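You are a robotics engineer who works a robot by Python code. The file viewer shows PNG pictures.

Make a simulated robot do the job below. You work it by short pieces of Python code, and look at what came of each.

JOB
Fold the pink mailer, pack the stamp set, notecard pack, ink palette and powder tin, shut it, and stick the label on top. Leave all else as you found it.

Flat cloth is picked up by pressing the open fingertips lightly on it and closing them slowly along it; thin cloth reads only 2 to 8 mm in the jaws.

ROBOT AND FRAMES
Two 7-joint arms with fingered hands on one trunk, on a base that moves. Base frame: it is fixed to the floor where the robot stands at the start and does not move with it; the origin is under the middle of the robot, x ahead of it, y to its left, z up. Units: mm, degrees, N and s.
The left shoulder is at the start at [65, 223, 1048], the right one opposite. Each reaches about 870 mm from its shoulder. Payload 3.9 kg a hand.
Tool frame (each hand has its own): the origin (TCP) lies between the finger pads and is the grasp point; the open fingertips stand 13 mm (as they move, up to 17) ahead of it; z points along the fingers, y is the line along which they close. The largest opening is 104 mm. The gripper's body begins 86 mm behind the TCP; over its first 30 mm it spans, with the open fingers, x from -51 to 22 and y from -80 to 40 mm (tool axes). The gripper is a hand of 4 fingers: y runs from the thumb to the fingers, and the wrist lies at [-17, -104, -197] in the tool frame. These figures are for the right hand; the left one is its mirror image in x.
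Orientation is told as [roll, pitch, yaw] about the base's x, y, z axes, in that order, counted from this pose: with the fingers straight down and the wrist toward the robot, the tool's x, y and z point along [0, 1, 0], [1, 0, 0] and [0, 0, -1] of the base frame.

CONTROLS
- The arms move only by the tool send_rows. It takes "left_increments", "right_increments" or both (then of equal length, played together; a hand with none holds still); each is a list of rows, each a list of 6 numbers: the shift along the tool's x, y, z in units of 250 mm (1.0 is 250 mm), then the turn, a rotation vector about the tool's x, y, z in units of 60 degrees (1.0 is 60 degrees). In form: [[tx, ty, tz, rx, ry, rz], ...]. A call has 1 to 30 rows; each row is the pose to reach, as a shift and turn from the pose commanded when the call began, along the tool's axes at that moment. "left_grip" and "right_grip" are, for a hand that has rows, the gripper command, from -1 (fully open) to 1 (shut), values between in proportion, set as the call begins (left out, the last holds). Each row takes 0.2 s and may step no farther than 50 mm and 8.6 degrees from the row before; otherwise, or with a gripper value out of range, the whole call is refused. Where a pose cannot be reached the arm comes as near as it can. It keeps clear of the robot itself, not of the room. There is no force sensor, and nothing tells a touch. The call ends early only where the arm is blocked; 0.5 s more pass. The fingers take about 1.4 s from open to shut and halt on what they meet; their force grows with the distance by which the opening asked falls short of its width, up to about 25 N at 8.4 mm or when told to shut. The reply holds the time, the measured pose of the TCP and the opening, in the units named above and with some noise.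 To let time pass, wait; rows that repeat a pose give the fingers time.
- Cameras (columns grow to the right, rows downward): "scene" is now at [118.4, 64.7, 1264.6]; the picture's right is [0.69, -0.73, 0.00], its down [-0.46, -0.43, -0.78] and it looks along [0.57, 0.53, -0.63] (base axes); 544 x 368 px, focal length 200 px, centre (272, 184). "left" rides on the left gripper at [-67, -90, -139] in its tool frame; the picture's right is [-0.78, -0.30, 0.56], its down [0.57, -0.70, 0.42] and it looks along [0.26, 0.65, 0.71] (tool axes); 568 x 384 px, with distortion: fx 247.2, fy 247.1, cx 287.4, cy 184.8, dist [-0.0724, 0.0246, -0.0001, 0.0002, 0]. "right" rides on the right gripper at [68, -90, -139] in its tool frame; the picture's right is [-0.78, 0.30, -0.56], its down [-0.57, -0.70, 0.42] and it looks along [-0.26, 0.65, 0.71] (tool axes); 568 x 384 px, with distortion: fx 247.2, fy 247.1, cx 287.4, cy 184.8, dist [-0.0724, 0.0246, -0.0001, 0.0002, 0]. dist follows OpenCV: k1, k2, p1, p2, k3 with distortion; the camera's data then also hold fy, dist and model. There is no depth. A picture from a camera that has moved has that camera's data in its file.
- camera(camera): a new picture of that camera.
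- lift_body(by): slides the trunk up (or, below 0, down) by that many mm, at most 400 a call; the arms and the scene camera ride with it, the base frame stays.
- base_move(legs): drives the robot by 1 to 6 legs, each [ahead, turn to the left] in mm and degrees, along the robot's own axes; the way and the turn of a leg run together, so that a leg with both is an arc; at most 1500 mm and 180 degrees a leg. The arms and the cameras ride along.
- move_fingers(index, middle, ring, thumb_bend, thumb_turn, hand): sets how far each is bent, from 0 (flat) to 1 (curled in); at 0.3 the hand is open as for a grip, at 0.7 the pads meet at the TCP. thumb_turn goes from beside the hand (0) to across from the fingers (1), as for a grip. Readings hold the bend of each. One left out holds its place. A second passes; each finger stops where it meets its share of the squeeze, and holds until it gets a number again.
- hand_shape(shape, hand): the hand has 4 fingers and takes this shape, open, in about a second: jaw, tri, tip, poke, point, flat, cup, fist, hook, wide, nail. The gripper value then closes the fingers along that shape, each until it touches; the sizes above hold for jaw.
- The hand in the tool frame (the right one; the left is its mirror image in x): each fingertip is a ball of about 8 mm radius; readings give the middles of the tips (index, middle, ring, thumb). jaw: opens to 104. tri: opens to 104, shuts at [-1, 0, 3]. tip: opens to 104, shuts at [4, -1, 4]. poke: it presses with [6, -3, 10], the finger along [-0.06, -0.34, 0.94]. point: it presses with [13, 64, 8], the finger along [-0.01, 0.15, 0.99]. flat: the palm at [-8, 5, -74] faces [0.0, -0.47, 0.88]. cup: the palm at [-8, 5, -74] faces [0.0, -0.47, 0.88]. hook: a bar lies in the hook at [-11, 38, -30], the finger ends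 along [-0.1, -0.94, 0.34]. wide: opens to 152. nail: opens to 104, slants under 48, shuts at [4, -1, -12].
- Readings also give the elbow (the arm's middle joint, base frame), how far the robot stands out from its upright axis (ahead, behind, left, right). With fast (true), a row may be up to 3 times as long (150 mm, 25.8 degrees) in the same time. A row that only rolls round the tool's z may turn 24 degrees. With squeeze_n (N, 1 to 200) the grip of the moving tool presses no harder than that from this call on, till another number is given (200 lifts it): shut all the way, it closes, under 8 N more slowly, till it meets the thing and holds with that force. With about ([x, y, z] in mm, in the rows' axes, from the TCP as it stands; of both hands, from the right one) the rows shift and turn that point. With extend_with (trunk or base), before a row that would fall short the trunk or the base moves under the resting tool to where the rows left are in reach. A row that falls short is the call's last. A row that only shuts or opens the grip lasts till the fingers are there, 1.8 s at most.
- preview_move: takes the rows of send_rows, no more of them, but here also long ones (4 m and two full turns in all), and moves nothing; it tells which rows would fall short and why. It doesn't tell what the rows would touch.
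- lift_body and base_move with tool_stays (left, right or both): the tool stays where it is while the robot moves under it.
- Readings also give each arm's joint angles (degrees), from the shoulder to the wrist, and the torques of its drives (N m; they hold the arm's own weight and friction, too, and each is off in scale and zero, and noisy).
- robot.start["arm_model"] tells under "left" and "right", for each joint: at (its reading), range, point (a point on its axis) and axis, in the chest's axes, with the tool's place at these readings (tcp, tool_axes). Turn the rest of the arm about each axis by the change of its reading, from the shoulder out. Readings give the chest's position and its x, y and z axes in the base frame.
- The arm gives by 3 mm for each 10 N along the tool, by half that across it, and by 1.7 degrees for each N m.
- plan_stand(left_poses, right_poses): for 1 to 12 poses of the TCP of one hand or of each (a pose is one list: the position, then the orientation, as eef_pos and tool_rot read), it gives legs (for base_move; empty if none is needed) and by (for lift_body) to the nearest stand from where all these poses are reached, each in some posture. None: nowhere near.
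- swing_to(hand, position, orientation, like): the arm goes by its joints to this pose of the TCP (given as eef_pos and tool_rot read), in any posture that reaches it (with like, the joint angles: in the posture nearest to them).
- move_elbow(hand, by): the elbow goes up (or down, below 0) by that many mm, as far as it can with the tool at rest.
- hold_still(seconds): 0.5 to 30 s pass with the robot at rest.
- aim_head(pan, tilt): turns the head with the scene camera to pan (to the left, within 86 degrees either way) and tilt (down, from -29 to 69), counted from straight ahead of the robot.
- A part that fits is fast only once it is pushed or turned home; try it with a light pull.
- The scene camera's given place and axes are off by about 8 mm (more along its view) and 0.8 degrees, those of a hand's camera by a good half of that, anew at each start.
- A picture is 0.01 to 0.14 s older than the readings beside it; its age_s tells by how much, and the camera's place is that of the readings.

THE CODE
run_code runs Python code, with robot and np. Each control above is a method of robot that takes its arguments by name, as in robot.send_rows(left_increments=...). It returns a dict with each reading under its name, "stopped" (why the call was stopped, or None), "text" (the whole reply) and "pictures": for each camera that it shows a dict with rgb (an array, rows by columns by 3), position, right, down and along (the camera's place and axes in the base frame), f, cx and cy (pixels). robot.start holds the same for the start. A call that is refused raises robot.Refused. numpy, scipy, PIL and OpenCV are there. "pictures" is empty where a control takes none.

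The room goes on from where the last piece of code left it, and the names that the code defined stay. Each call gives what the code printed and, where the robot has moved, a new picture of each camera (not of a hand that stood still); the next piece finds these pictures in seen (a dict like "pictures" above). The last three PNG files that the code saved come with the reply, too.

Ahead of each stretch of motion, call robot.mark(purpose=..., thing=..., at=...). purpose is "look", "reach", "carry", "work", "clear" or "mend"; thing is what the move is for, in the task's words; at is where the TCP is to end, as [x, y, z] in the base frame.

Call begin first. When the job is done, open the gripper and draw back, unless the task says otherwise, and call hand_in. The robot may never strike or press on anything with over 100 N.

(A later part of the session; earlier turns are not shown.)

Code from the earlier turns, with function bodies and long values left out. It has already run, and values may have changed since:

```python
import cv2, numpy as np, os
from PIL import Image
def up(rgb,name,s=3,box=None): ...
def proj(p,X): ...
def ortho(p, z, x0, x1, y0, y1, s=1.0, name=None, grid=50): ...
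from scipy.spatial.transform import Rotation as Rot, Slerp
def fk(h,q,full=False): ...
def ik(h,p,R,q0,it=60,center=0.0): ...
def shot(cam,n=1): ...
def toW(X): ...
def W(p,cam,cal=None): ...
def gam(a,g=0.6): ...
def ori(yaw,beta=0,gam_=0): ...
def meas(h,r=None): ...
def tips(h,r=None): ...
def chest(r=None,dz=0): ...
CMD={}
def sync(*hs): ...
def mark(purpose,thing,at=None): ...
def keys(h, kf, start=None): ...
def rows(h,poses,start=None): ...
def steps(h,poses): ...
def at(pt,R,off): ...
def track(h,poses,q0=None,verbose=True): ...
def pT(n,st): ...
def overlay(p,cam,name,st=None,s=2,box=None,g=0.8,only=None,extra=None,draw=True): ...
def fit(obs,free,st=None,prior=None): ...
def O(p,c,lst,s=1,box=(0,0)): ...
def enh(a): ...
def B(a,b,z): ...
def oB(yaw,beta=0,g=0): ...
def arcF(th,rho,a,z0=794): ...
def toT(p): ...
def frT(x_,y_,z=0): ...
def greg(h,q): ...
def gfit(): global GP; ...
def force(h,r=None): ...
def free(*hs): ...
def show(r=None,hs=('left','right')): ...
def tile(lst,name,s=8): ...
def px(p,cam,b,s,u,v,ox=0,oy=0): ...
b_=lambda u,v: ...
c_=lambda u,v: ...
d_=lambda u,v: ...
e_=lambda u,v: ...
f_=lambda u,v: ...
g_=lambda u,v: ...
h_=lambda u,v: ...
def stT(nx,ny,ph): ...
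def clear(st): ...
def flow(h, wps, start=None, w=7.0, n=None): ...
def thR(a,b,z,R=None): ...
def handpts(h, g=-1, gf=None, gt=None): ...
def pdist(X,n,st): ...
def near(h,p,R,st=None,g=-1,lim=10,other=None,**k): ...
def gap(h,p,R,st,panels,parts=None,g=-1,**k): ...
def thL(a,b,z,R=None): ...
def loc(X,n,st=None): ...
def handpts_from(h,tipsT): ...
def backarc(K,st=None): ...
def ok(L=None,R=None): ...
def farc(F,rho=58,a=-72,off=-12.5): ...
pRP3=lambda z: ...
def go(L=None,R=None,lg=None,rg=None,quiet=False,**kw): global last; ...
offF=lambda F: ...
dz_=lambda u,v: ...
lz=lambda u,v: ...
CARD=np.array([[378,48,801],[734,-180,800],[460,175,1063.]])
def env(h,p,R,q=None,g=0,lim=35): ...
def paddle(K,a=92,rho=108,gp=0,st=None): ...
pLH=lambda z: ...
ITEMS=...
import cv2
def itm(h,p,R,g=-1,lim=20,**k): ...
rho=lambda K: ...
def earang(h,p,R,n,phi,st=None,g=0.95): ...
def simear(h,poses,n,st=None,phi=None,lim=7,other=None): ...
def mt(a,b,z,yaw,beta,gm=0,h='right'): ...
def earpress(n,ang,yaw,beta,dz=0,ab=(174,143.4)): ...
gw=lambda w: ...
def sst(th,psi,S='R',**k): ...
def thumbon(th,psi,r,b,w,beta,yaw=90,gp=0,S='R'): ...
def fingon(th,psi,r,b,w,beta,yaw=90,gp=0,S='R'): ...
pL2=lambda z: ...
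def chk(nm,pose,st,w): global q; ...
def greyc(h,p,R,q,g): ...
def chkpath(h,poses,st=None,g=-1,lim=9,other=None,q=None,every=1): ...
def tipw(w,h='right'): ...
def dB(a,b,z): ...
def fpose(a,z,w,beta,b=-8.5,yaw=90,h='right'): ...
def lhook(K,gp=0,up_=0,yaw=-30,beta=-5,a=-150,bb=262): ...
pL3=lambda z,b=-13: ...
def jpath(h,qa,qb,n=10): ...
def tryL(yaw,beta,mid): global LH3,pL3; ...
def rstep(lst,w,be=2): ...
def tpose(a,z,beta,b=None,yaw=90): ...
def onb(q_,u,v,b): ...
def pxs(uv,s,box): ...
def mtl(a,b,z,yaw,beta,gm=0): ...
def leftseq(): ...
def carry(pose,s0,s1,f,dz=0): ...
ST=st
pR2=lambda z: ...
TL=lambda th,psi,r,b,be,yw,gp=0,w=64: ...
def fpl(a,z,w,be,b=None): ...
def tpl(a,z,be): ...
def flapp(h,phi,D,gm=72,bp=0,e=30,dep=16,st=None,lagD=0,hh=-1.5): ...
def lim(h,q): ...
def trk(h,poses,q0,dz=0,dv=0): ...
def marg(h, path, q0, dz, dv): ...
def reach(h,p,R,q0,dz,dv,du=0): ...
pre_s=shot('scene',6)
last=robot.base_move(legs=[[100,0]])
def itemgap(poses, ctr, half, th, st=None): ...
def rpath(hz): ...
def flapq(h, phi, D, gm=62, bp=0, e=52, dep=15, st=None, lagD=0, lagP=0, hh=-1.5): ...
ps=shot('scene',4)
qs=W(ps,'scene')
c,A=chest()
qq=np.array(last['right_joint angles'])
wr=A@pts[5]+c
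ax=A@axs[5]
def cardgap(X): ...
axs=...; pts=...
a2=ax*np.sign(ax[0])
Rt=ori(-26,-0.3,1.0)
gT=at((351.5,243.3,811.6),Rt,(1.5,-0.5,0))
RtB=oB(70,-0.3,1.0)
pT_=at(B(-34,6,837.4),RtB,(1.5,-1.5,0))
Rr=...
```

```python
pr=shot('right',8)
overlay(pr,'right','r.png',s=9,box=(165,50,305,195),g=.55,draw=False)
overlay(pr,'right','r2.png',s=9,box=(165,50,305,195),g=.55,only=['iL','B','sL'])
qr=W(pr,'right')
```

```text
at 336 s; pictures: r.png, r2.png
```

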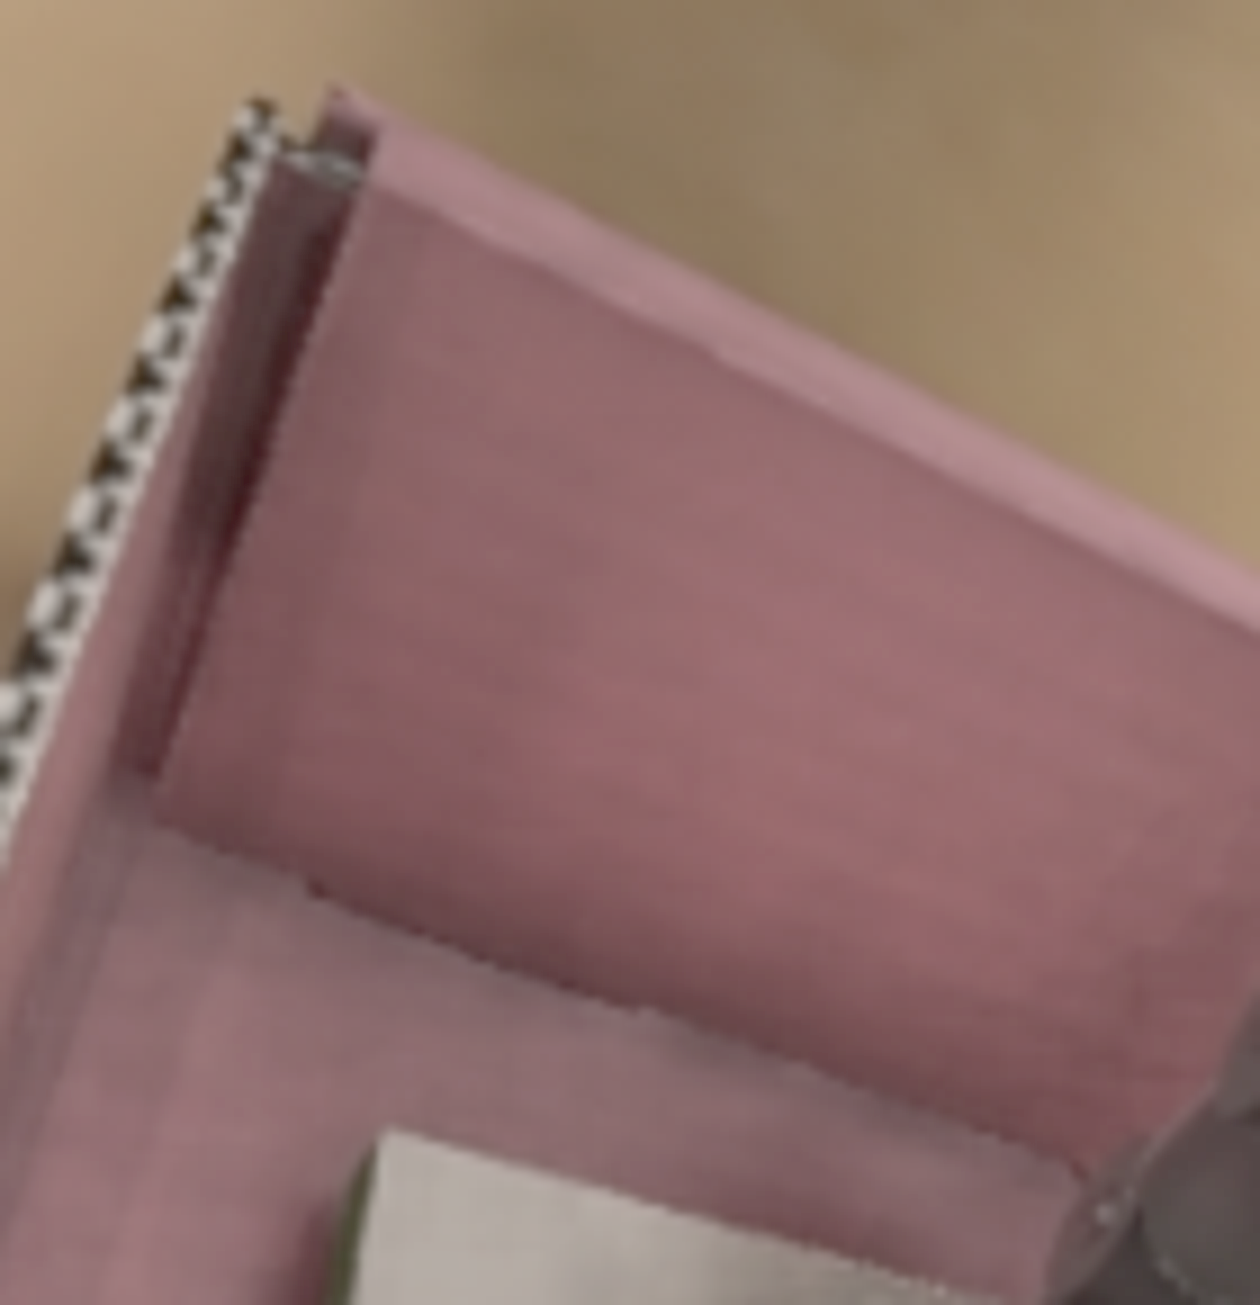

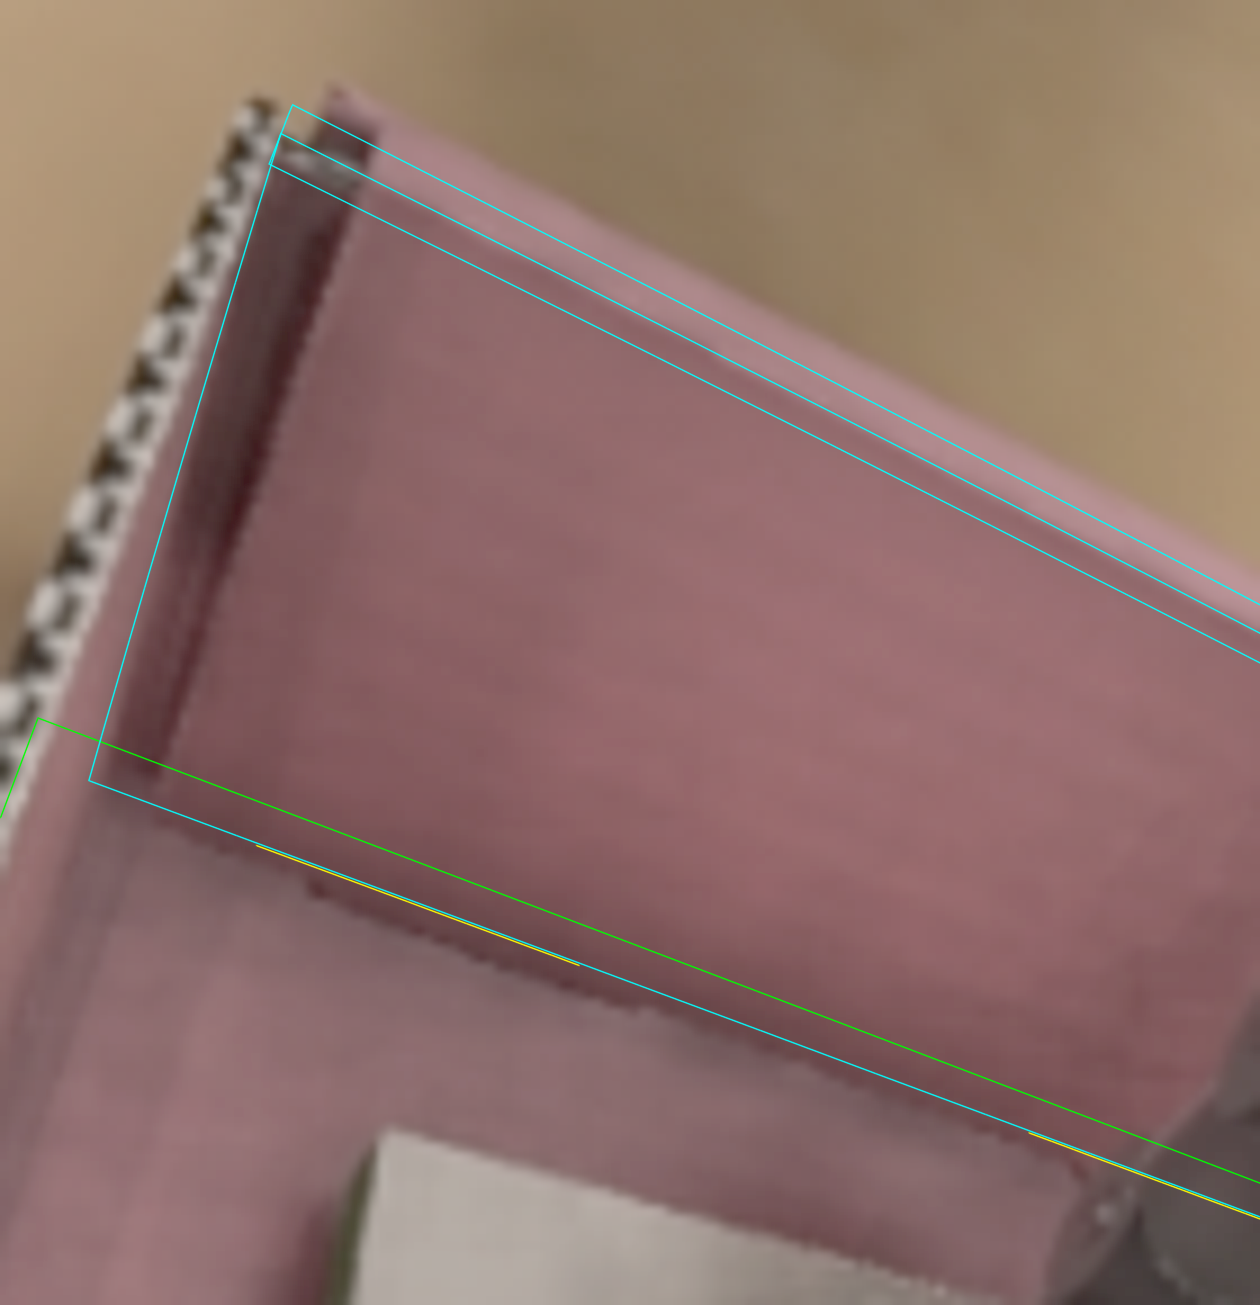

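```python
st0=(pT_+[0,0,2],RtB)
Rr=[(pT_,RtB),st0]+flow('right',[(pT_+[0,-2,28],RtB,26),(pT_+[10,-6,70],oB(76),26),((90,40,945),ori(92,3),38),((226,52,975),ori(113,8),40)],start=st0)
chkpath('right',Rr,g=gw(64),lim=18,every=2,other=(*meas('left'),gw(88)))
if ok(R=Rr):
    mark('clear','powder tin',Rr[-1][0])
    go(R=Rr,rg=gw(64))
    ps=shot('scene',6); overlay(ps,'scene','s.png',s=6,box=(190,130,390,300),draw=False); pack_s=ps
```

```text
0 [-35   8  34] [26, 32, -57, 110, 44, -58, -7] rng/K+:15 rngP/K+:15 rng/D+:15 rngP/D+:15   
2 [-35   7  48] [27, 32, -56, 112, 44, -59, -6] rng/D+:17 rngP/D+:17   
4 [-32   4  83] [29, 35, -54, 117, 49, -63, -7]    
6 [ -2  -2 119] [32, 41, -50, 122, 60, -67, -15]    
8 [ 80  -8 142] [30, 54, -42, 126, 79, -71, -31]    
10 [149  -7 159] [30, 62, -36, 124, 92, -77, -48]    
12 [217   1 172] [31, 68, -32, 120, 101, -85, -65]    
steps {'right': (np.float64(43.2), np.float64(5.4))} 13
every row is in reach
right fingertips at the last pose, as now bent (base frame): [[895.0, 554.0, 967.0], [881.0, 569.0, 967.0], [870.0, 586.0, 972.0], [930.0, 606.0, 977.0]]
t 340.4 stopped: None
  right [228.5  51.6 977.7] err [ 2.5 -0.4  2.7] [0.  0.2 0. ] w 65.3 q [29, 66, -29, 120, 100, -87, -65] F [-0.  -0.5 -0.7]
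at 340 s; pictures: scene, right, s.png
```

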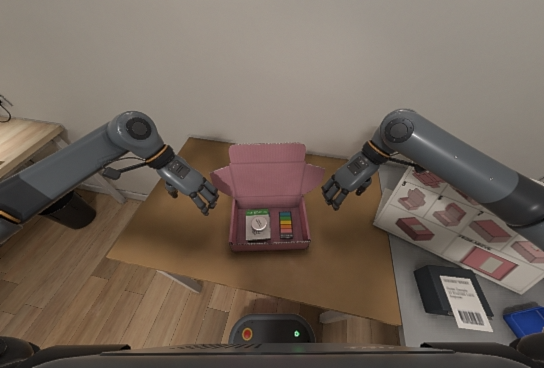

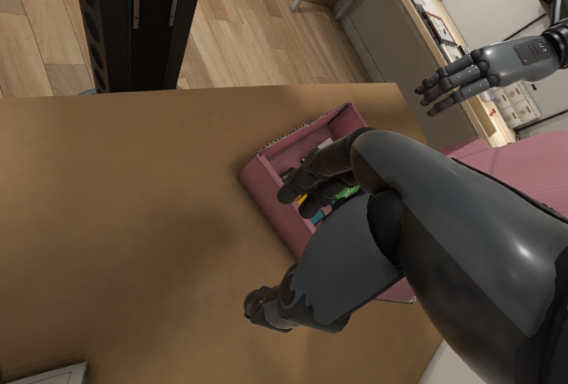

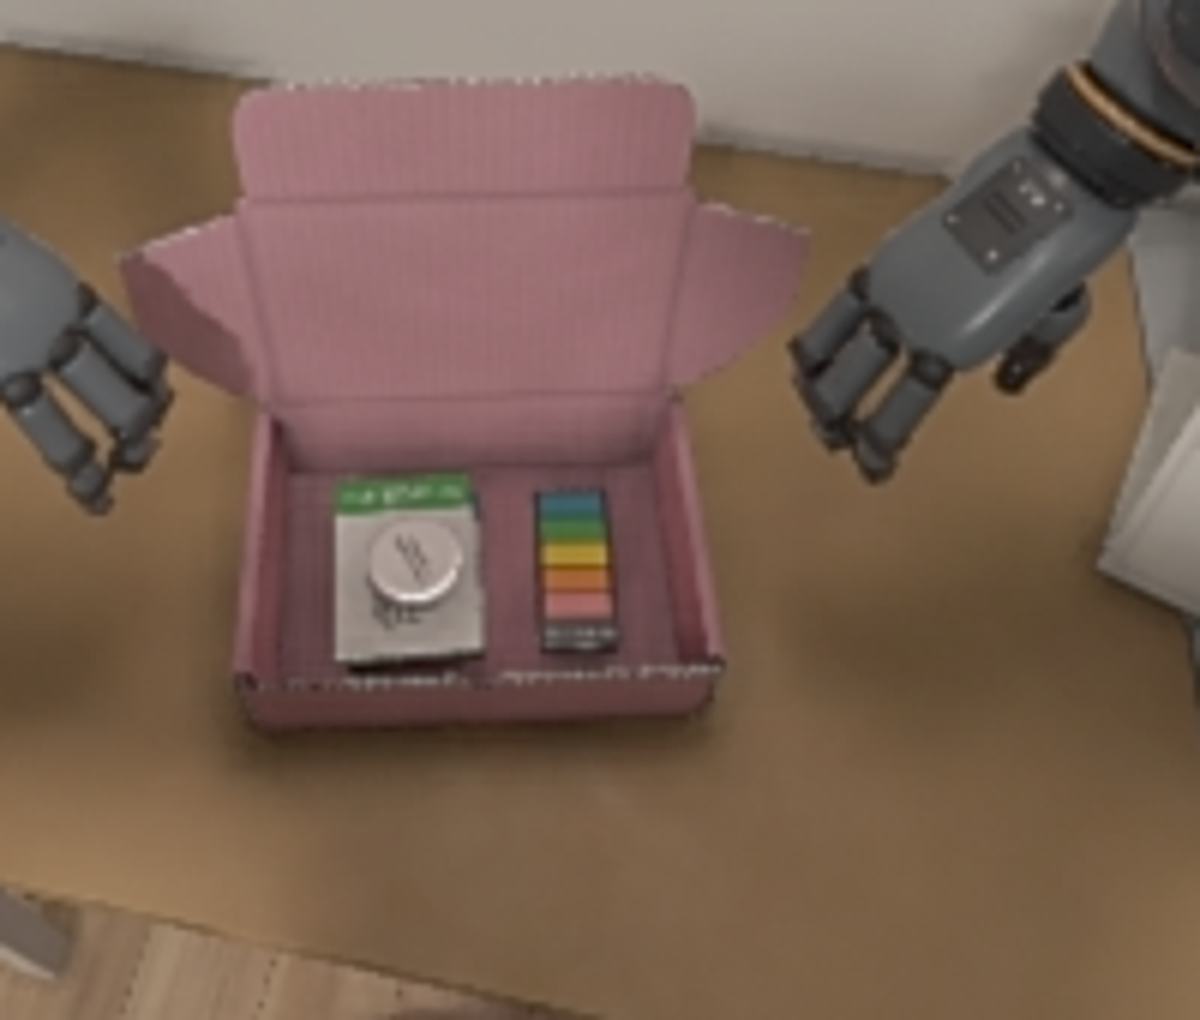

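```python
ps=shot('scene',12); qs=W(ps,'scene')
up(gam(ps['rgb'],0.8),'a.png',9,(400,245,520,350))
ortho(qs,872,400,600,-300,-80,4.5,'b.png',grid=20)
ob=O(pack_s,'scene',[('dL',(-174,278),(119,259)),('dR',(174,278),(811,233)),('D',(-109.5,306),(243,203)),('D',(109.5,306),(692,191)),('F',(-117.5,-151.3),(240,680)),('F',(117.5,-151.3),(722,663)),('K',(-117.5,151.5),(259,404)),('K',(117.5,151.5),(680,396)),('T',(-89,373.5),(272,85)),('T',(89,373.5),(658,76))],6,(190,130))
s1=fit(ob,['u','v','yaw','K','D','dL','dR','T'],prior={'D':(0,3),'T':(2,4),'K':(86,4)})
overlay(ps,'scene','c.png',st=s1,s=6,box=(190,130,390,300))
```

```text
{'u': (9.7, 1.3), 'v': (49.0, 2.0), 'yaw': (0.9, 0.6), 'K': (85.5, 1.8), 'D': (-1.3, 2.3), 'dL': (7.6, 4.7), 'dR': (1.9, 4.7), 'T': (0.5, 3.0)} res [-0.2, -0.0, 0.5, -0.1, -0.3, -0.3, 0.2, -0.1, 0.5, 0.3, -0.9, 0.3, 1.5, 0.2, -1.0, -0.4, -1.3, -0.0, 1.4, 0.0, -0.4, -0.4, -0.1]
at 340 s; pictures: a.png, b.png, c.png
```

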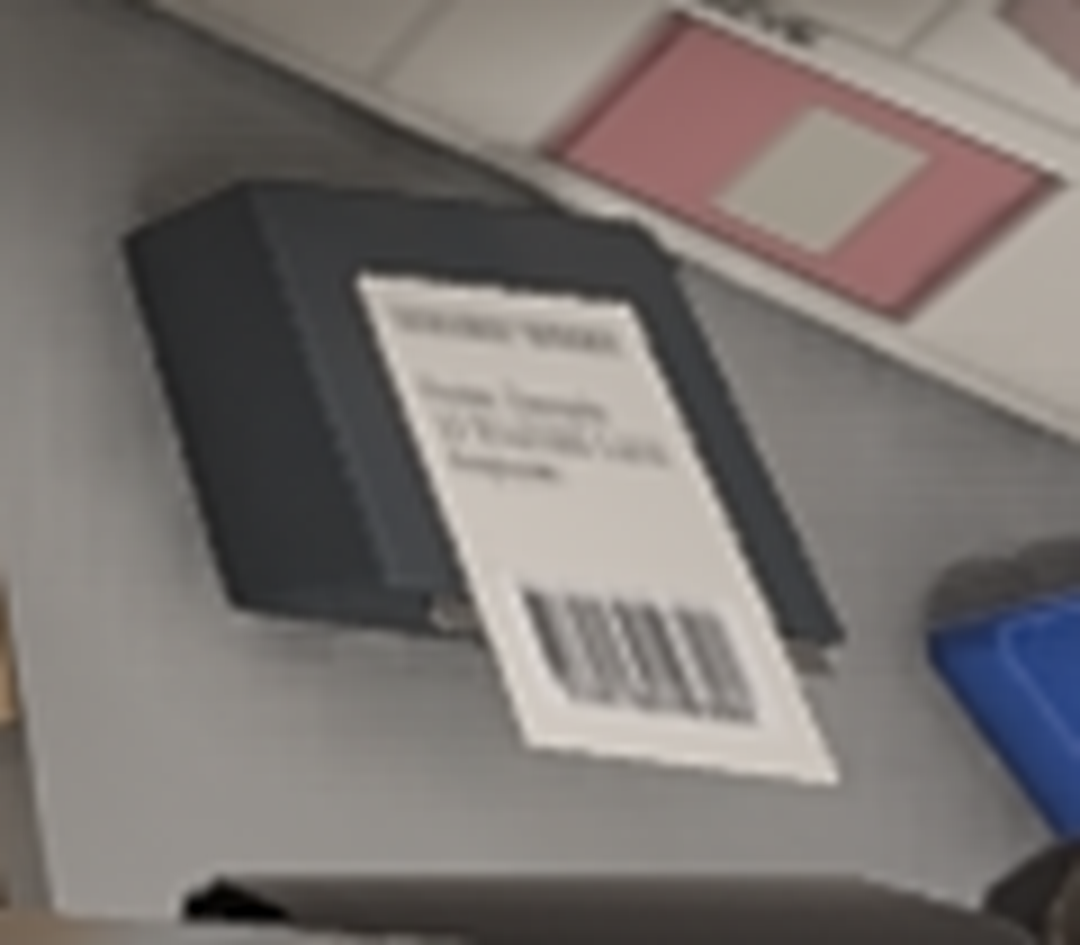

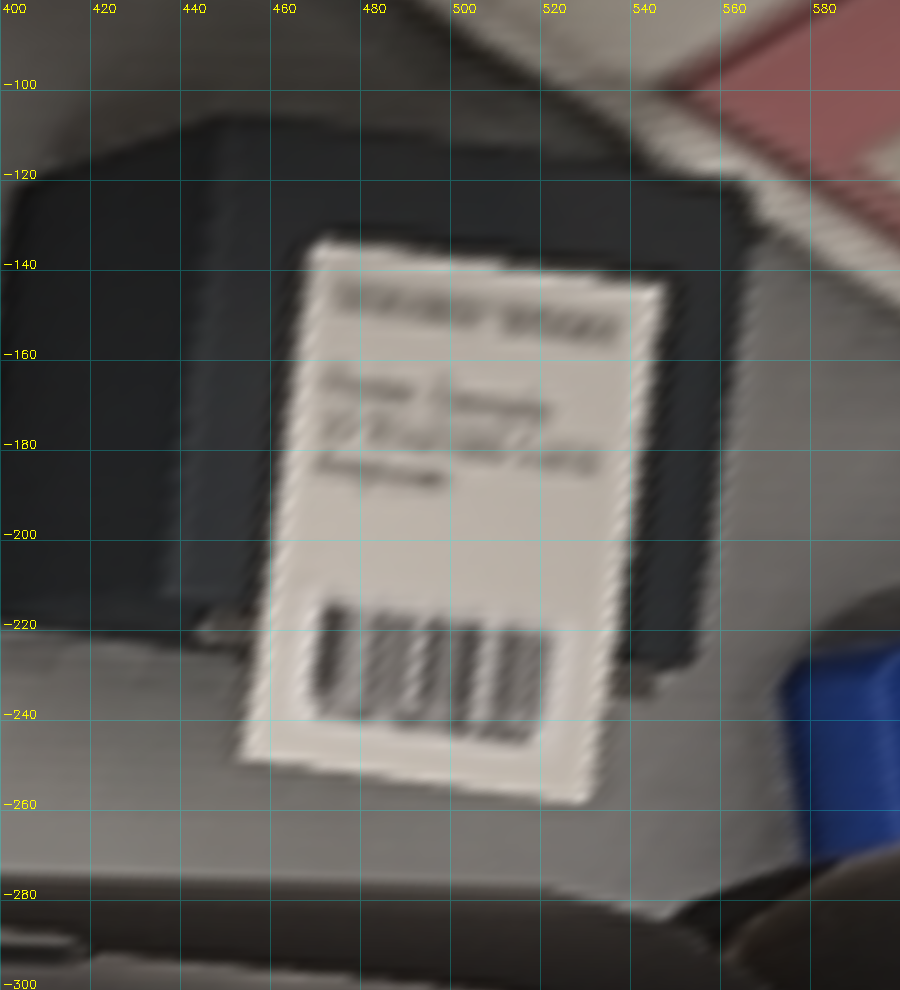

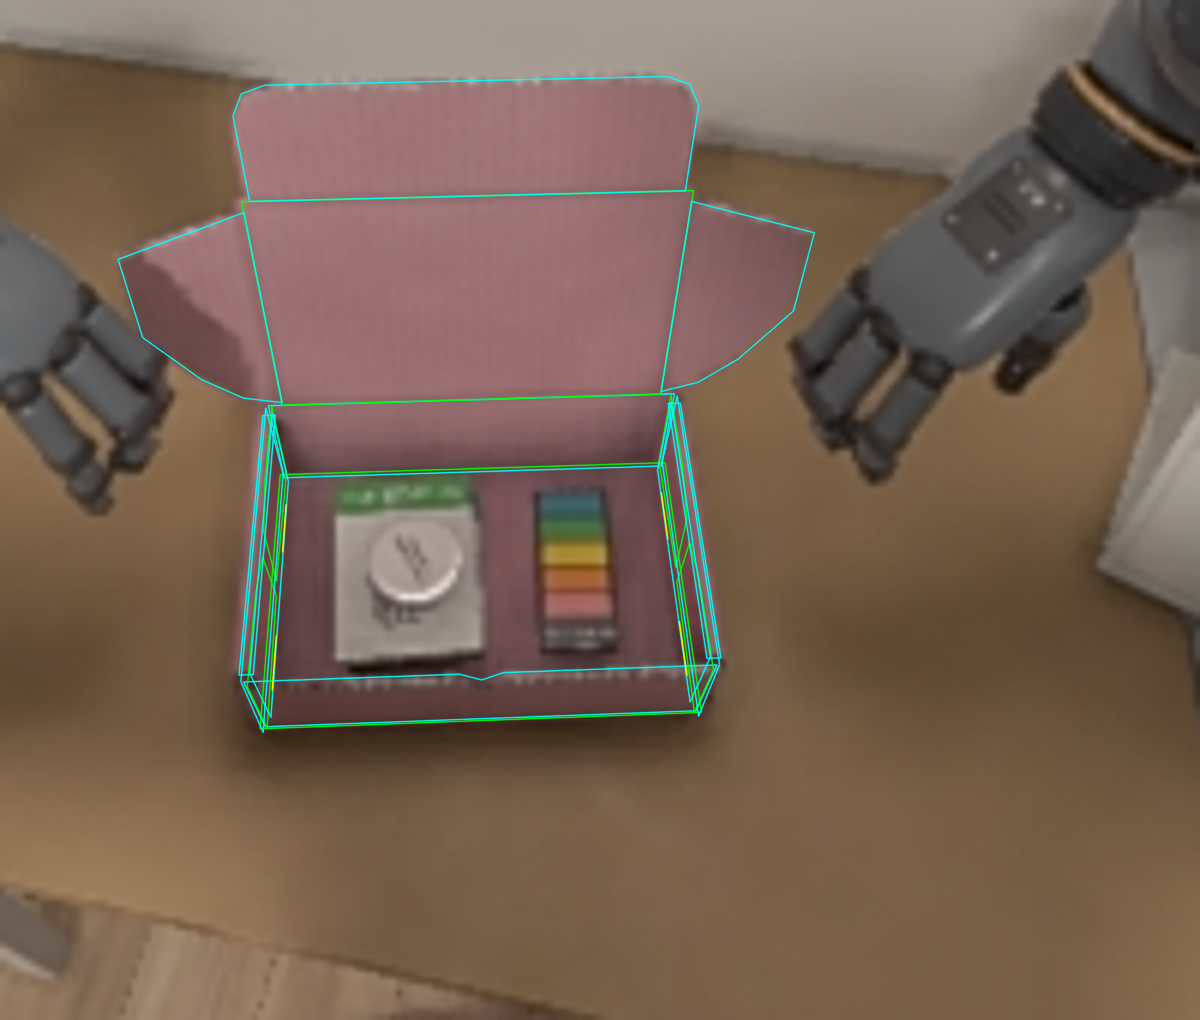

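```python
ST.update({k:s1[k] for k in('u','v','yaw','K','D','dL','dR','T')})
for dv in (-80,-120,-160):
  for be in (-45,-60,-75):
    R=ori(-7.5,be); p=np.array([493,-241,872.]); c,A=chest(); c=c+[0,dv,0]
    out=[]
    for q0 in ([-57,25,-18,138,-9,-41,28],[-20,40,-20,110,-60,20,90]):
        q,e=ik('right',A.T@(p-c),A.T@R,q0,it=60,center=8); out.append((q.round().astype(int).tolist(),round(e)))
    print(dv,be,out,(p+R@[-17,-104,-197]).round(),reach('right',(20,-5,905),ori(0,be),[0,30,-30,110,0,0,40],0,dv))
# rectify the card
e1=CARD[1]-CARD[0]; e2=CARD[2]-CARD[0]; l1,l2=np.linalg.norm(e1),np.linalg.norm(e2); e1/=l1; e2/=l2; print(l1,l2,e1@e2)
def cardimg(q,x0,x1,y0,y1,s):
    X,Y=np.meshgrid(np.arange(x0,x1,1/s),np.arange(y1,y0,-1/s)); uv=proj(q,CARD[0]+X[...,None]*e1+Y[...,None]*e2).astype(np.float32)
    return cv2.remap(np.asarray(q['rgb']).astype(np.uint8),uv[...,0],uv[...,1],cv2.INTER_CUBIC)
Image.fromarray(cardimg(qs,130,300,-5,105,6)).save('a.png')
Image.fromarray(cardimg(W(pre_s,'scene'),-10,430,-10,310,2.7)).save('b.png')
```

```text
-80 -45 [([-56, 4, 24, 104, -34, 42, 54], 0), ([-51, -3, 32, 103, -47, 48, 63], 0)] [ 482. -454.  938.] ([-16, 12, -48, 103, -88, -43, 90], 0)
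-80 -60 [([-47, -3, 30, 94, -30, 59, 46], 0), ([-47, -3, 30, 94, -29, 59, 46], 0)] [ 481. -464.  880.] ([-33, -6, -42, 112, 50, 26, -74], 0)
-80 -75 [([-40, -1, 29, 82, -18, 74, 36], 0), ([-42, 1, 26, 83, -14, 73, 34], 0)] [ 482. -459.  823.] ([-23, 1, -46, 98, 36, 48, -55], 0)
-120 -45 [([-58, 18, 13, 109, -8, 30, 35], 0), ([-48, 0, 29, 103, -46, 41, 63], 0)] [ 482. -454.  938.] ([-10, 10, -45, 99, -84, -42, 89], 0)
-120 -60 [([-50, 9, 17, 98, -11, 49, 33], 0), ([-44, -1, 27, 95, -28, 53, 44], 0)] [ 481. -464.  880.] ([-25, -6, -38, 110, 62, 26, -81], 0)
-120 -75 [([-42, 8, 17, 85, -4, 67, 26], 0), ([-39, 2, 24, 84, -14, 68, 32], 0)] [ 482. -459.  823.] ([-16, 0, -43, 95, 41, 47, -56], 0)
-160 -45 [([-52, 19, 12, 108, -11, 25, 37], 0), ([-45, 4, 25, 103, -46, 35, 63], 0)] [ 482. -454.  938.] ([-4, 8, -43, 93, -80, -40, 88], 0)
-160 -60 [([-46, 12, 14, 98, -7, 43, 29], 0), ([-40, 1, 25, 95, -27, 48, 43], 0)] [ 481. -464.  880.] ([-16, -4, -35, 105, 72, 27, -87], 0)
-160 -75 [([-39, 11, 14, 86, -1, 62, 22], 0), ([-35, 3, 23, 84, -13, 64, 30], 0)] [ 482. -459.  823.] ([-9, -1, -41, 90, 45, 46, -57], 0)
422.75406562208246 302.4847103573997 -0.00020332094882965433
at 340 s; pictures: a.png, b.png
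```

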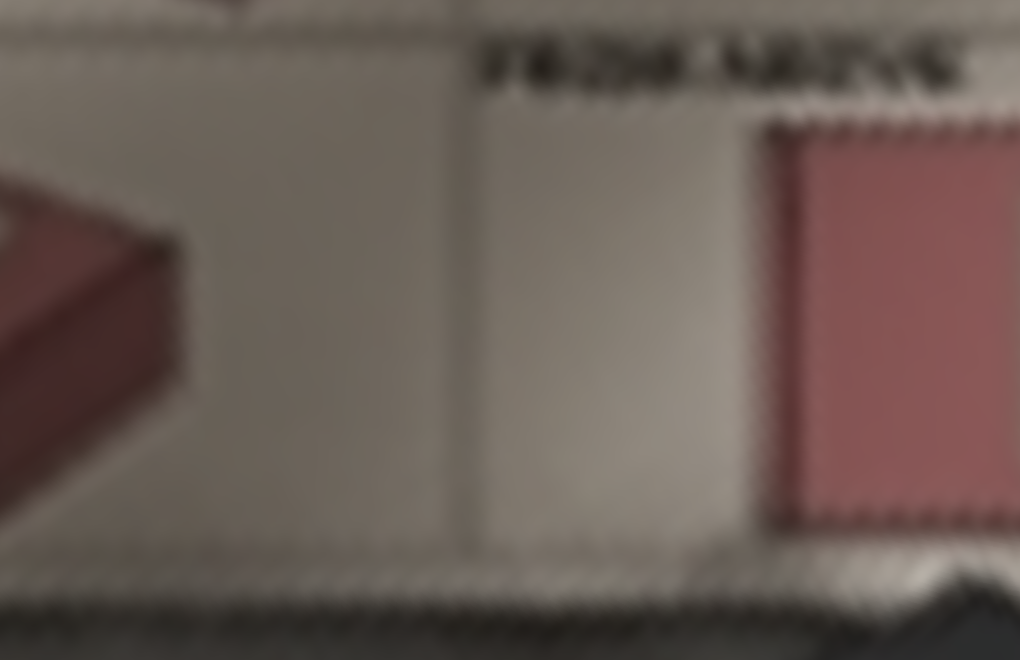

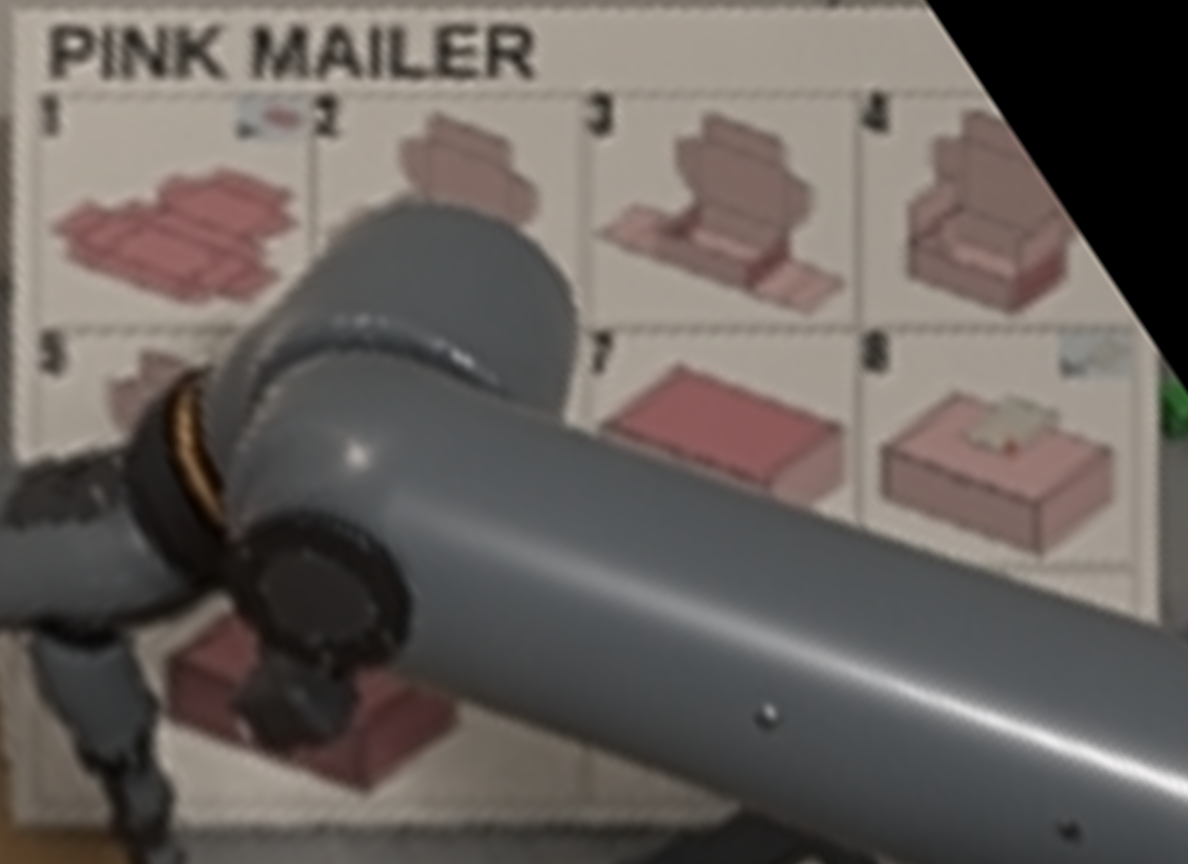

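```python
Image.fromarray(cardimg(qs,240,380,0,100,8)).save('a.png')
mark('reach','dust flaps of the mailer',CMD['right'][0]+[0,-110,0])
last=robot.base_move(legs=[[-110,0]]); sync('left'); sync('right'); show(); print(toW([*last['robot x, y, heading'][:2],0]),last['robot x, y, heading'],last['chest position'])
ps2=shot('scene',8); pl=shot('left',3); pr=shot('right',3)
overlay(ps2,'scene','s.png',s=6,box=(180,100,380,270))
Image.fromarray(np.hstack([overlay(pl,'left',None,s=1.3),overlay(pr,'right',None,s=1.3)])).save('l.png')
```

```text
t 341.9 stopped: None
  left [-208.3  -59.8  976.9] err [0. 0. 0.] [0. 0. 0.] w 87.2 q [28, 69, -33, 100, -79, 85, 96] F [-0.1  0.1  0.1]
  right [226.2 -58.  977.9] err [0. 0. 0.] [0. 0. 0.] w 65.3 q [29, 66, -29, 119, 100, -87, -65] F [ 0.3 -0.3 -0.5]
[   8.41 -496.38    0.  ] [935.5, -8.2, 113.4] [938.1, -11.2, 1257.1]
at 342 s; pictures: scene, right, left, a.png, s.png, l.png
```

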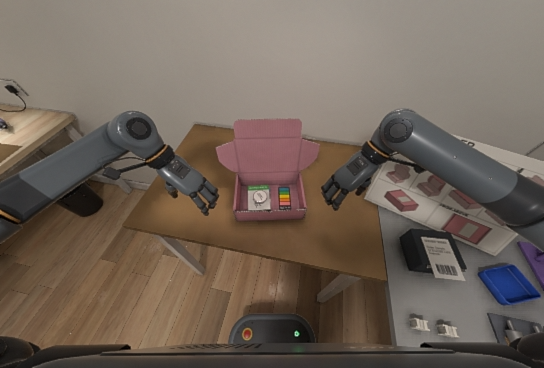

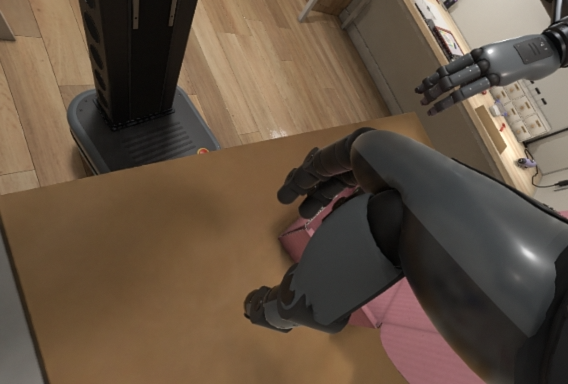

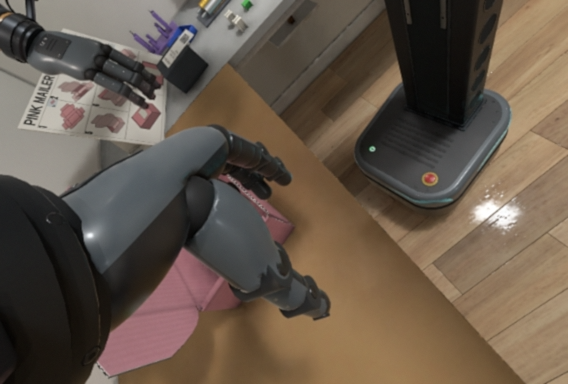

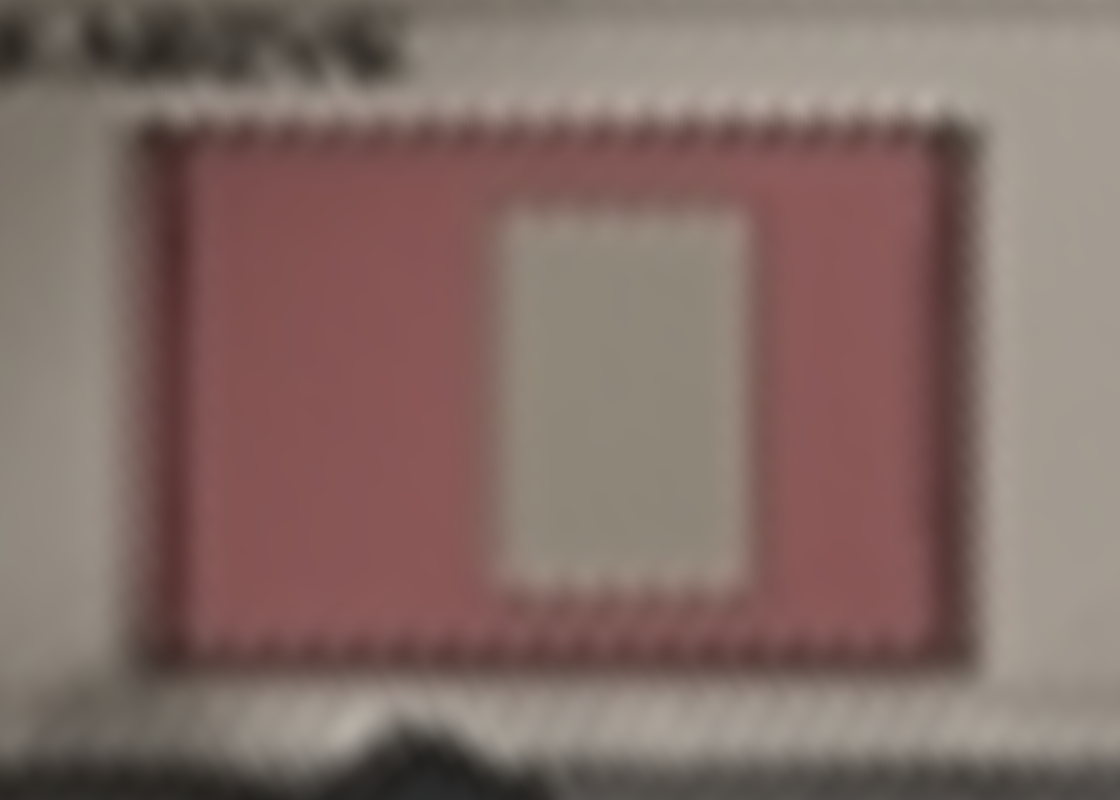

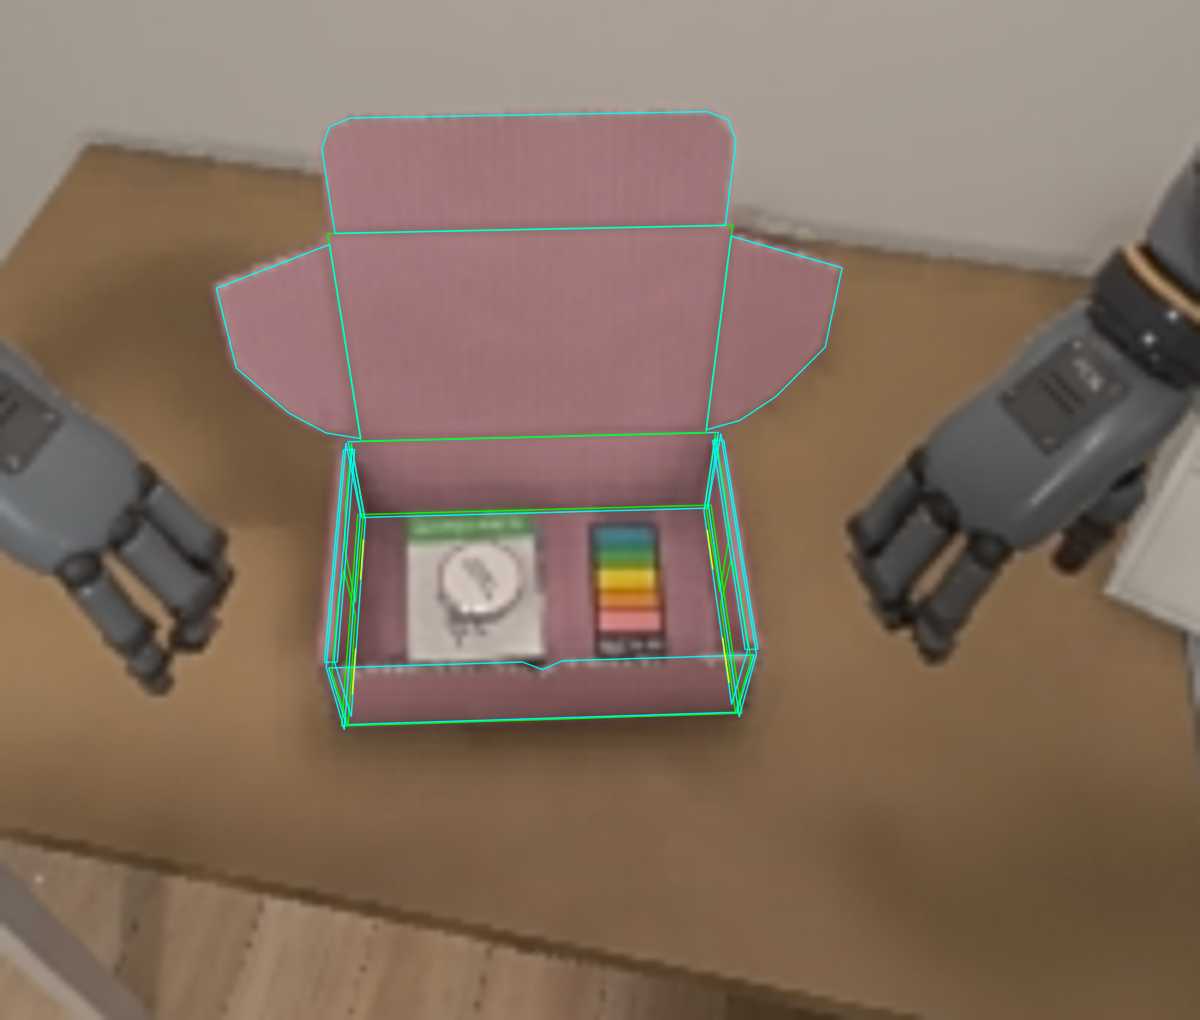

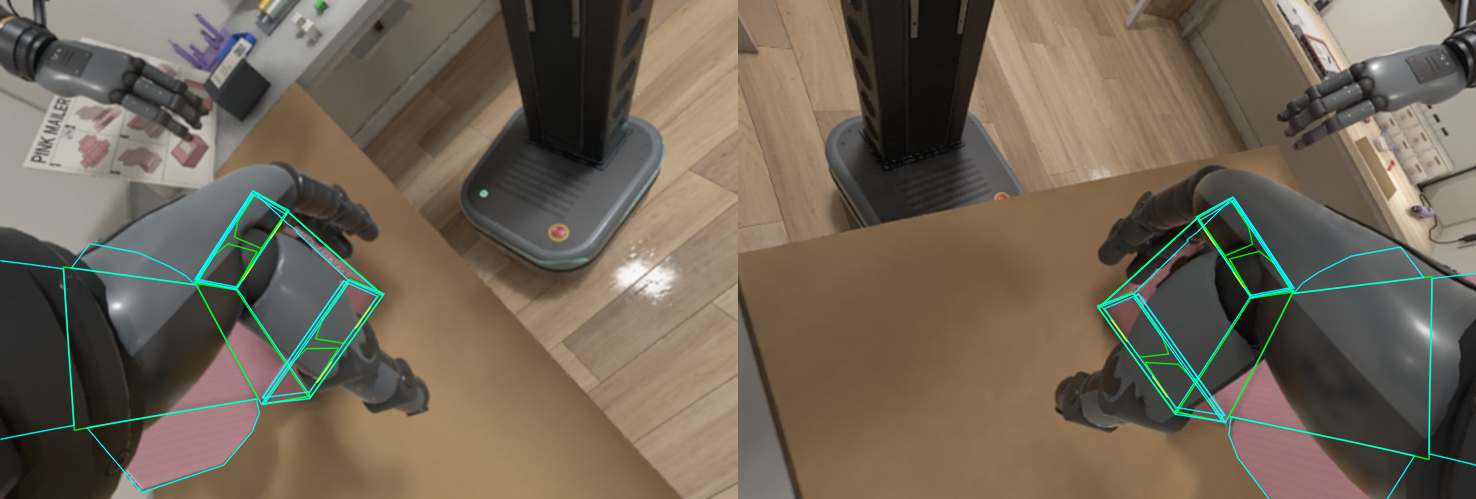

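```python
GM,EE,DEP=69,52,17
def fq(h,phi,Dabs,bp,lagP=0,lagD=0,st=None):
    st=dict(st or ST); K=np.interp(Dabs,[-6,8],[ST['K'],89.5]); st['K']=K
    return flapq(h,phi,Dabs+90-K,gm=GM,bp=bp,e=EE,dep=DEP,st=st,lagP=lagP,lagD=lagD)
def fst(phi,Dabs,**k):
    K=np.interp(Dabs,[-6,8],[ST['K'],89.5]); return dict(ST,K=K,D=Dabs+90-K,dL=phi,dR=phi,**k)
D0_=ST['K']+ST['D']-90; print(D0_)
p,R=fq('right',0,D0_,20,lagP=0); p2,R2=fq('right',0,D0_,20,lagP=-8); p3,R3=fq('right',8,D0_,20); print(R[:,1].round(2),R2[:,1].round(2),R3[:,1].round(2))
AP={}
for h,ph0 in (('left',ST['dL']),('right',ST['dR'])):
    m=1 if h=='right' else -1
    p,R=fq(h,ph0,D0_,20,lagP=-(10-ph0)); zb=(fq(h,ph0,D0_,0)[1])[:,2]
    pre_p=p-zb*34
    mid=(np.array([10+m*205,60,1035.]),Slerp([0,1],Rot.from_matrix([CMD[h][1],R]))(0.62).as_matrix())
    AP[h]=keys(h,[(6,*mid),(10,pre_p-zb*4+[0,-6,0],R),(12,pre_p+zb*8,R),(14,p-zb*4,R),(15,p,R)])
    print(h,p.round(1),(p+R@[-17*m,-104,-197]).round())
    chkpath(h,AP[h],g=gw(44),lim=14,every=1)
print(ok(L=AP['left'],R=AP['right']))
```

```text
-5.764932991808976
[-0.11 -0.97 -0.22] [-0.24 -0.94 -0.23] [-0.24 -0.94 -0.23]
left [-145.7  135.6  991.7] [-214.  175. 1201.]
0 [-219  -84  190] [33, 68, -34, 96, -77, 88, 90]    
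1 [-217  -64  204] [37, 66, -35, 92, -77, 91, 84]    
2 [-215  -44  216] [41, 64, -37, 88, -76, 94, 77]    
3 [-212  -24  224] [45, 62, -39, 83, -76, 96, 71]    
4 [-208   -5  230] [49, 60, -41, 78, -76, 98, 64]    
5 [-204   14  232] [53, 57, -43, 73, -76, 99, 56]    
6 [-197   35  231] [57, 54, -46, 67, -77, 100, 49]    
7 [-186   57  230] [61, 50, -48, 59, -77, 101, 41]    
8 [-174   75  227] [64, 47, -51, 53, -78, 101, 33]    
9 [-168   85  224] [66, 45, -53, 48, -78, 102, 26]    
10 [-165   88  220] [67, 44, -54, 47, -77, 101, 25]    
11 [-163   90  213] [67, 43, -55, 46, -77, 100, 25]    
12 [-159   90  202] [67, 43, -56, 46, -76, 99, 25]    
13 [-155   89  192] [66, 42, -57, 45, -76, 98, 24]    
14 [-154   89  189] [66, 42, -58, 45, -75, 97, 24]    
right [162.6 144.8 991.2] [ 229.  186. 1200.]
0 [215 -91 191] [34, 65, -30, 116, 102, -90, -71]    
1 [214 -72 204] [38, 63, -31, 112, 104, -93, -77]    
2 [213 -52 216] [42, 61, -32, 107, 105, -95, -83]    
3 [211 -32 224] [46, 59, -34, 103, 105, -97, -90]    
4 [208 -12 230] [50, 57, -35, 98, 105, -99, -97]    
5 [205   8 232] [53, 54, -37, 92, 105, -101, -105]    
6 [198  31 231] [57, 51, -40, 85, 104, -102, -112]    
7 [187  57 229] [62, 46, -43, 77, 102, -103, -121]    
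8 [175  79 227] [66, 42, -45, 68, 101, -104, -129]    
9 [168  90 224] [68, 39, -47, 63, 101, -104, -136]    
10 [166  94 219] [69, 38, -48, 61, 101, -103, -137]    
11 [164  95 212] [69, 38, -49, 60, 101, -102, -138]    
12 [160  95 202] [69, 37, -50, 60, 101, -101, -138]    
13 [156  94 192] [68, 37, -51, 60, 101, -100, -138]    
14 [154  93 188] [68, 37, -52, 60, 101, -99, -138]    
steps {'left': (np.float64(26.4), np.float64(6.0)), 'right': (np.float64(28.5), np.float64(6.0))} 15
every row is in reach
left fingertips at the last pose, as now bent (base frame): [[559.0, 463.0, 973.0], [576.0, 475.0, 980.0], [593.0, 486.0, 991.0], [499.0, 544.0, 1001.0]]
right fingertips at the last pose, as now bent (base frame): [[822.0, 605.0, 974.0], [803.0, 600.0, 981.0], [784.0, 596.0, 993.0], [802.0, 680.0, 997.0]]
True
at 342 s; pictures: scene
```

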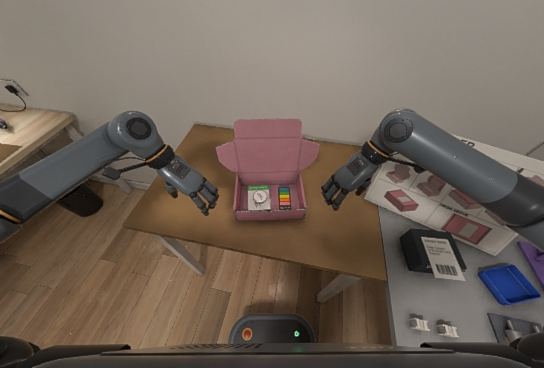

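```python
def foldpath(h,ph0):
    out=[]
    for f in np.linspace(0,1,16)[1:]:
        ph=ph0+(102-ph0)*f; Da=D0_+(3-D0_)*min(1,f*1.3)
        out.append((ph,Da,20-20*f,-(10-ph0)*(1-min(1,f*2.5))))
    return out
def lowpath():
    return [(102-8*max(0,(Da-35)/19),Da,-12*(Da-3)/51,0) for Da in np.linspace(3,54,11)[1:]]
FP={}
for h,ph0 in (('left',ST['dL']),('right',ST['dR'])):
    par=foldpath(h,ph0)+lowpath(); FP[h]=[fq(h,a,b,c,lagP=d) for a,b,c,d in par]
    q=track(h,AP[h],verbose=False)
    chkpath(h,FP[h],st=[fst(a,b) for a,b,c,d in par],g=0.95,lim=6,q=q,every=3)
Lp=AP['left'][2::3]+FP['left']; Rp_=AP['right'][2::3]+FP['right']
r=robot.preview_move(left_increments=rows('left',Lp),right_increments=rows('right',Rp_)); print(r['text'][:900])
print([steps(h,FP[h][:1]) for h in FP])
```

```text
0 [-153   82  189] [65, 45, -58, 50, -74, 94, 31] idx/dL+:-0 mid/dL+:-1 rng/dL+:-1 th/dL-:-1 thP/dL-:3   
3 [-147   64  190] [60, 51, -56, 64, -72, 84, 51] idx/dL+:-0 mid/dL+:-0 rng/dL+:0 th/dL-:-1 thP/dL-:4   
6 [-137   48  189] [55, 57, -55, 76, -72, 72, 70] idx/dL+:-0 mid/dL+:-0 rng/dL+:0 th/dL-:-0 thP/dL-:5   
9 [-124   35  188] [51, 62, -54, 87, -75, 58, 90] idx/dL+:0 mid/dL+:0 rng/dL+:0 th/dL-:-0   
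12 [-109   30  186] [50, 65, -56, 96, -84, 46, 114] idx/dL+:0 mid/dL+:0 rng/dL+:0 th/dL-:-0   
15 [-100   19  182] [48, 70, -58, 105, -100, 34, 138] rng/D+:5 idx/dL+:0 mid/dL+:0 rng/dL+:0 th/dL-:-0   
18 [-100   -8  162] [32, 72, -49, 116, -128, 20, 149] rng/D+:5 idx/dL+:0 mid/dL+:0 rng/dL+:0 th/dL-:-0   
21 [-101  -29  135] [9, 65, -37, 117, -144, 6, 137] rng/D+:6 idx/dL+:0 mid/dL+:0 rng/dL+:-0 th/dL-:-0   
24 [-106  -42  104] [9, 65, -46, 109, -146, -15, 121] idx/dL+:0 mid/dL+:0 rng/dL+:-0 th/dL-:-0   
0 [154  86 189] [66, 40, -51, 66, 102, -97, -132] idx/dR+:0 mid/dR+:-2 rng/dR+:-3 th/dR-:-1 thP/dR-:2   
3 [148  66 190] [61, 47, -50, 79, 103, -88, -114] idx/dR+:-0 mid/dR+:-1 rng/dR+:-1 th/dR-:-1 thP/dR-:4   
6 [139  49 189] [56, 52, -49, 92, 102, -77, -95] idx/dR+:-0 mid/dR+:-0 rng/dR+:0 th/dR-:-0 thP/dR-:5   
9 [125  36 188] [50, 58, -49, 105, 94, -63, -72] idx/dR+:0 mid/dR+:0 rng/dR+:0 th/dR-:-0   
12 [110  30 186] [46, 60, -51, 113, 77, -52, -45] idx/dR+:0 mid/dR+:0 rng/dR+:0 th/dR-:-0   
15 [100  19 182] [38, 61, -51, 121, 53, -43, -22] rng/D+:5 idx/dR+:0 mid/dR+:0 rng/dR+:0 th/dR-:-0   
18 [100  -8 162] [19, 60, -48, 126, 24, -29, -20] rng/D+:5 idx/dR+:0 mid/dR+:0 rng/dR+:0 th/dR-:-0   
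21 [101 -29 135] [1, 52, -43, 121, 2, -10, -27] rng/D+:6 idx/dR+:0 mid/dR+:0 rng/dR+:-0 th/dR-:-0   
24 [106 -42 104] [-6, 47, -41, 110, -8, 11, -40] idx/dR+:0 mid/dR+:0 rng/dR+:-0 th/dR-:-0   
every row is in reach
left fingertips at the last pose, as now bent (base frame): [[682.0, 421.0, 901.0], [679.0, 426.0, 922.0], [676.0, 427.0, 945.0], [581.0, 394.0, 900.0]]
right fingertips at the last pose, as now bent (base frame): [[790.0, 475.0, 900.0], [788.0, 481.0, 920.0], [790.0, 484.0, 942.0], [856.0, 523.0, 901.0]]
[(np.float64(199.9), np.float64(52.5)), (np.float64(206.5), np.float64(53.5))]
at 342 s; pictures: scene
```

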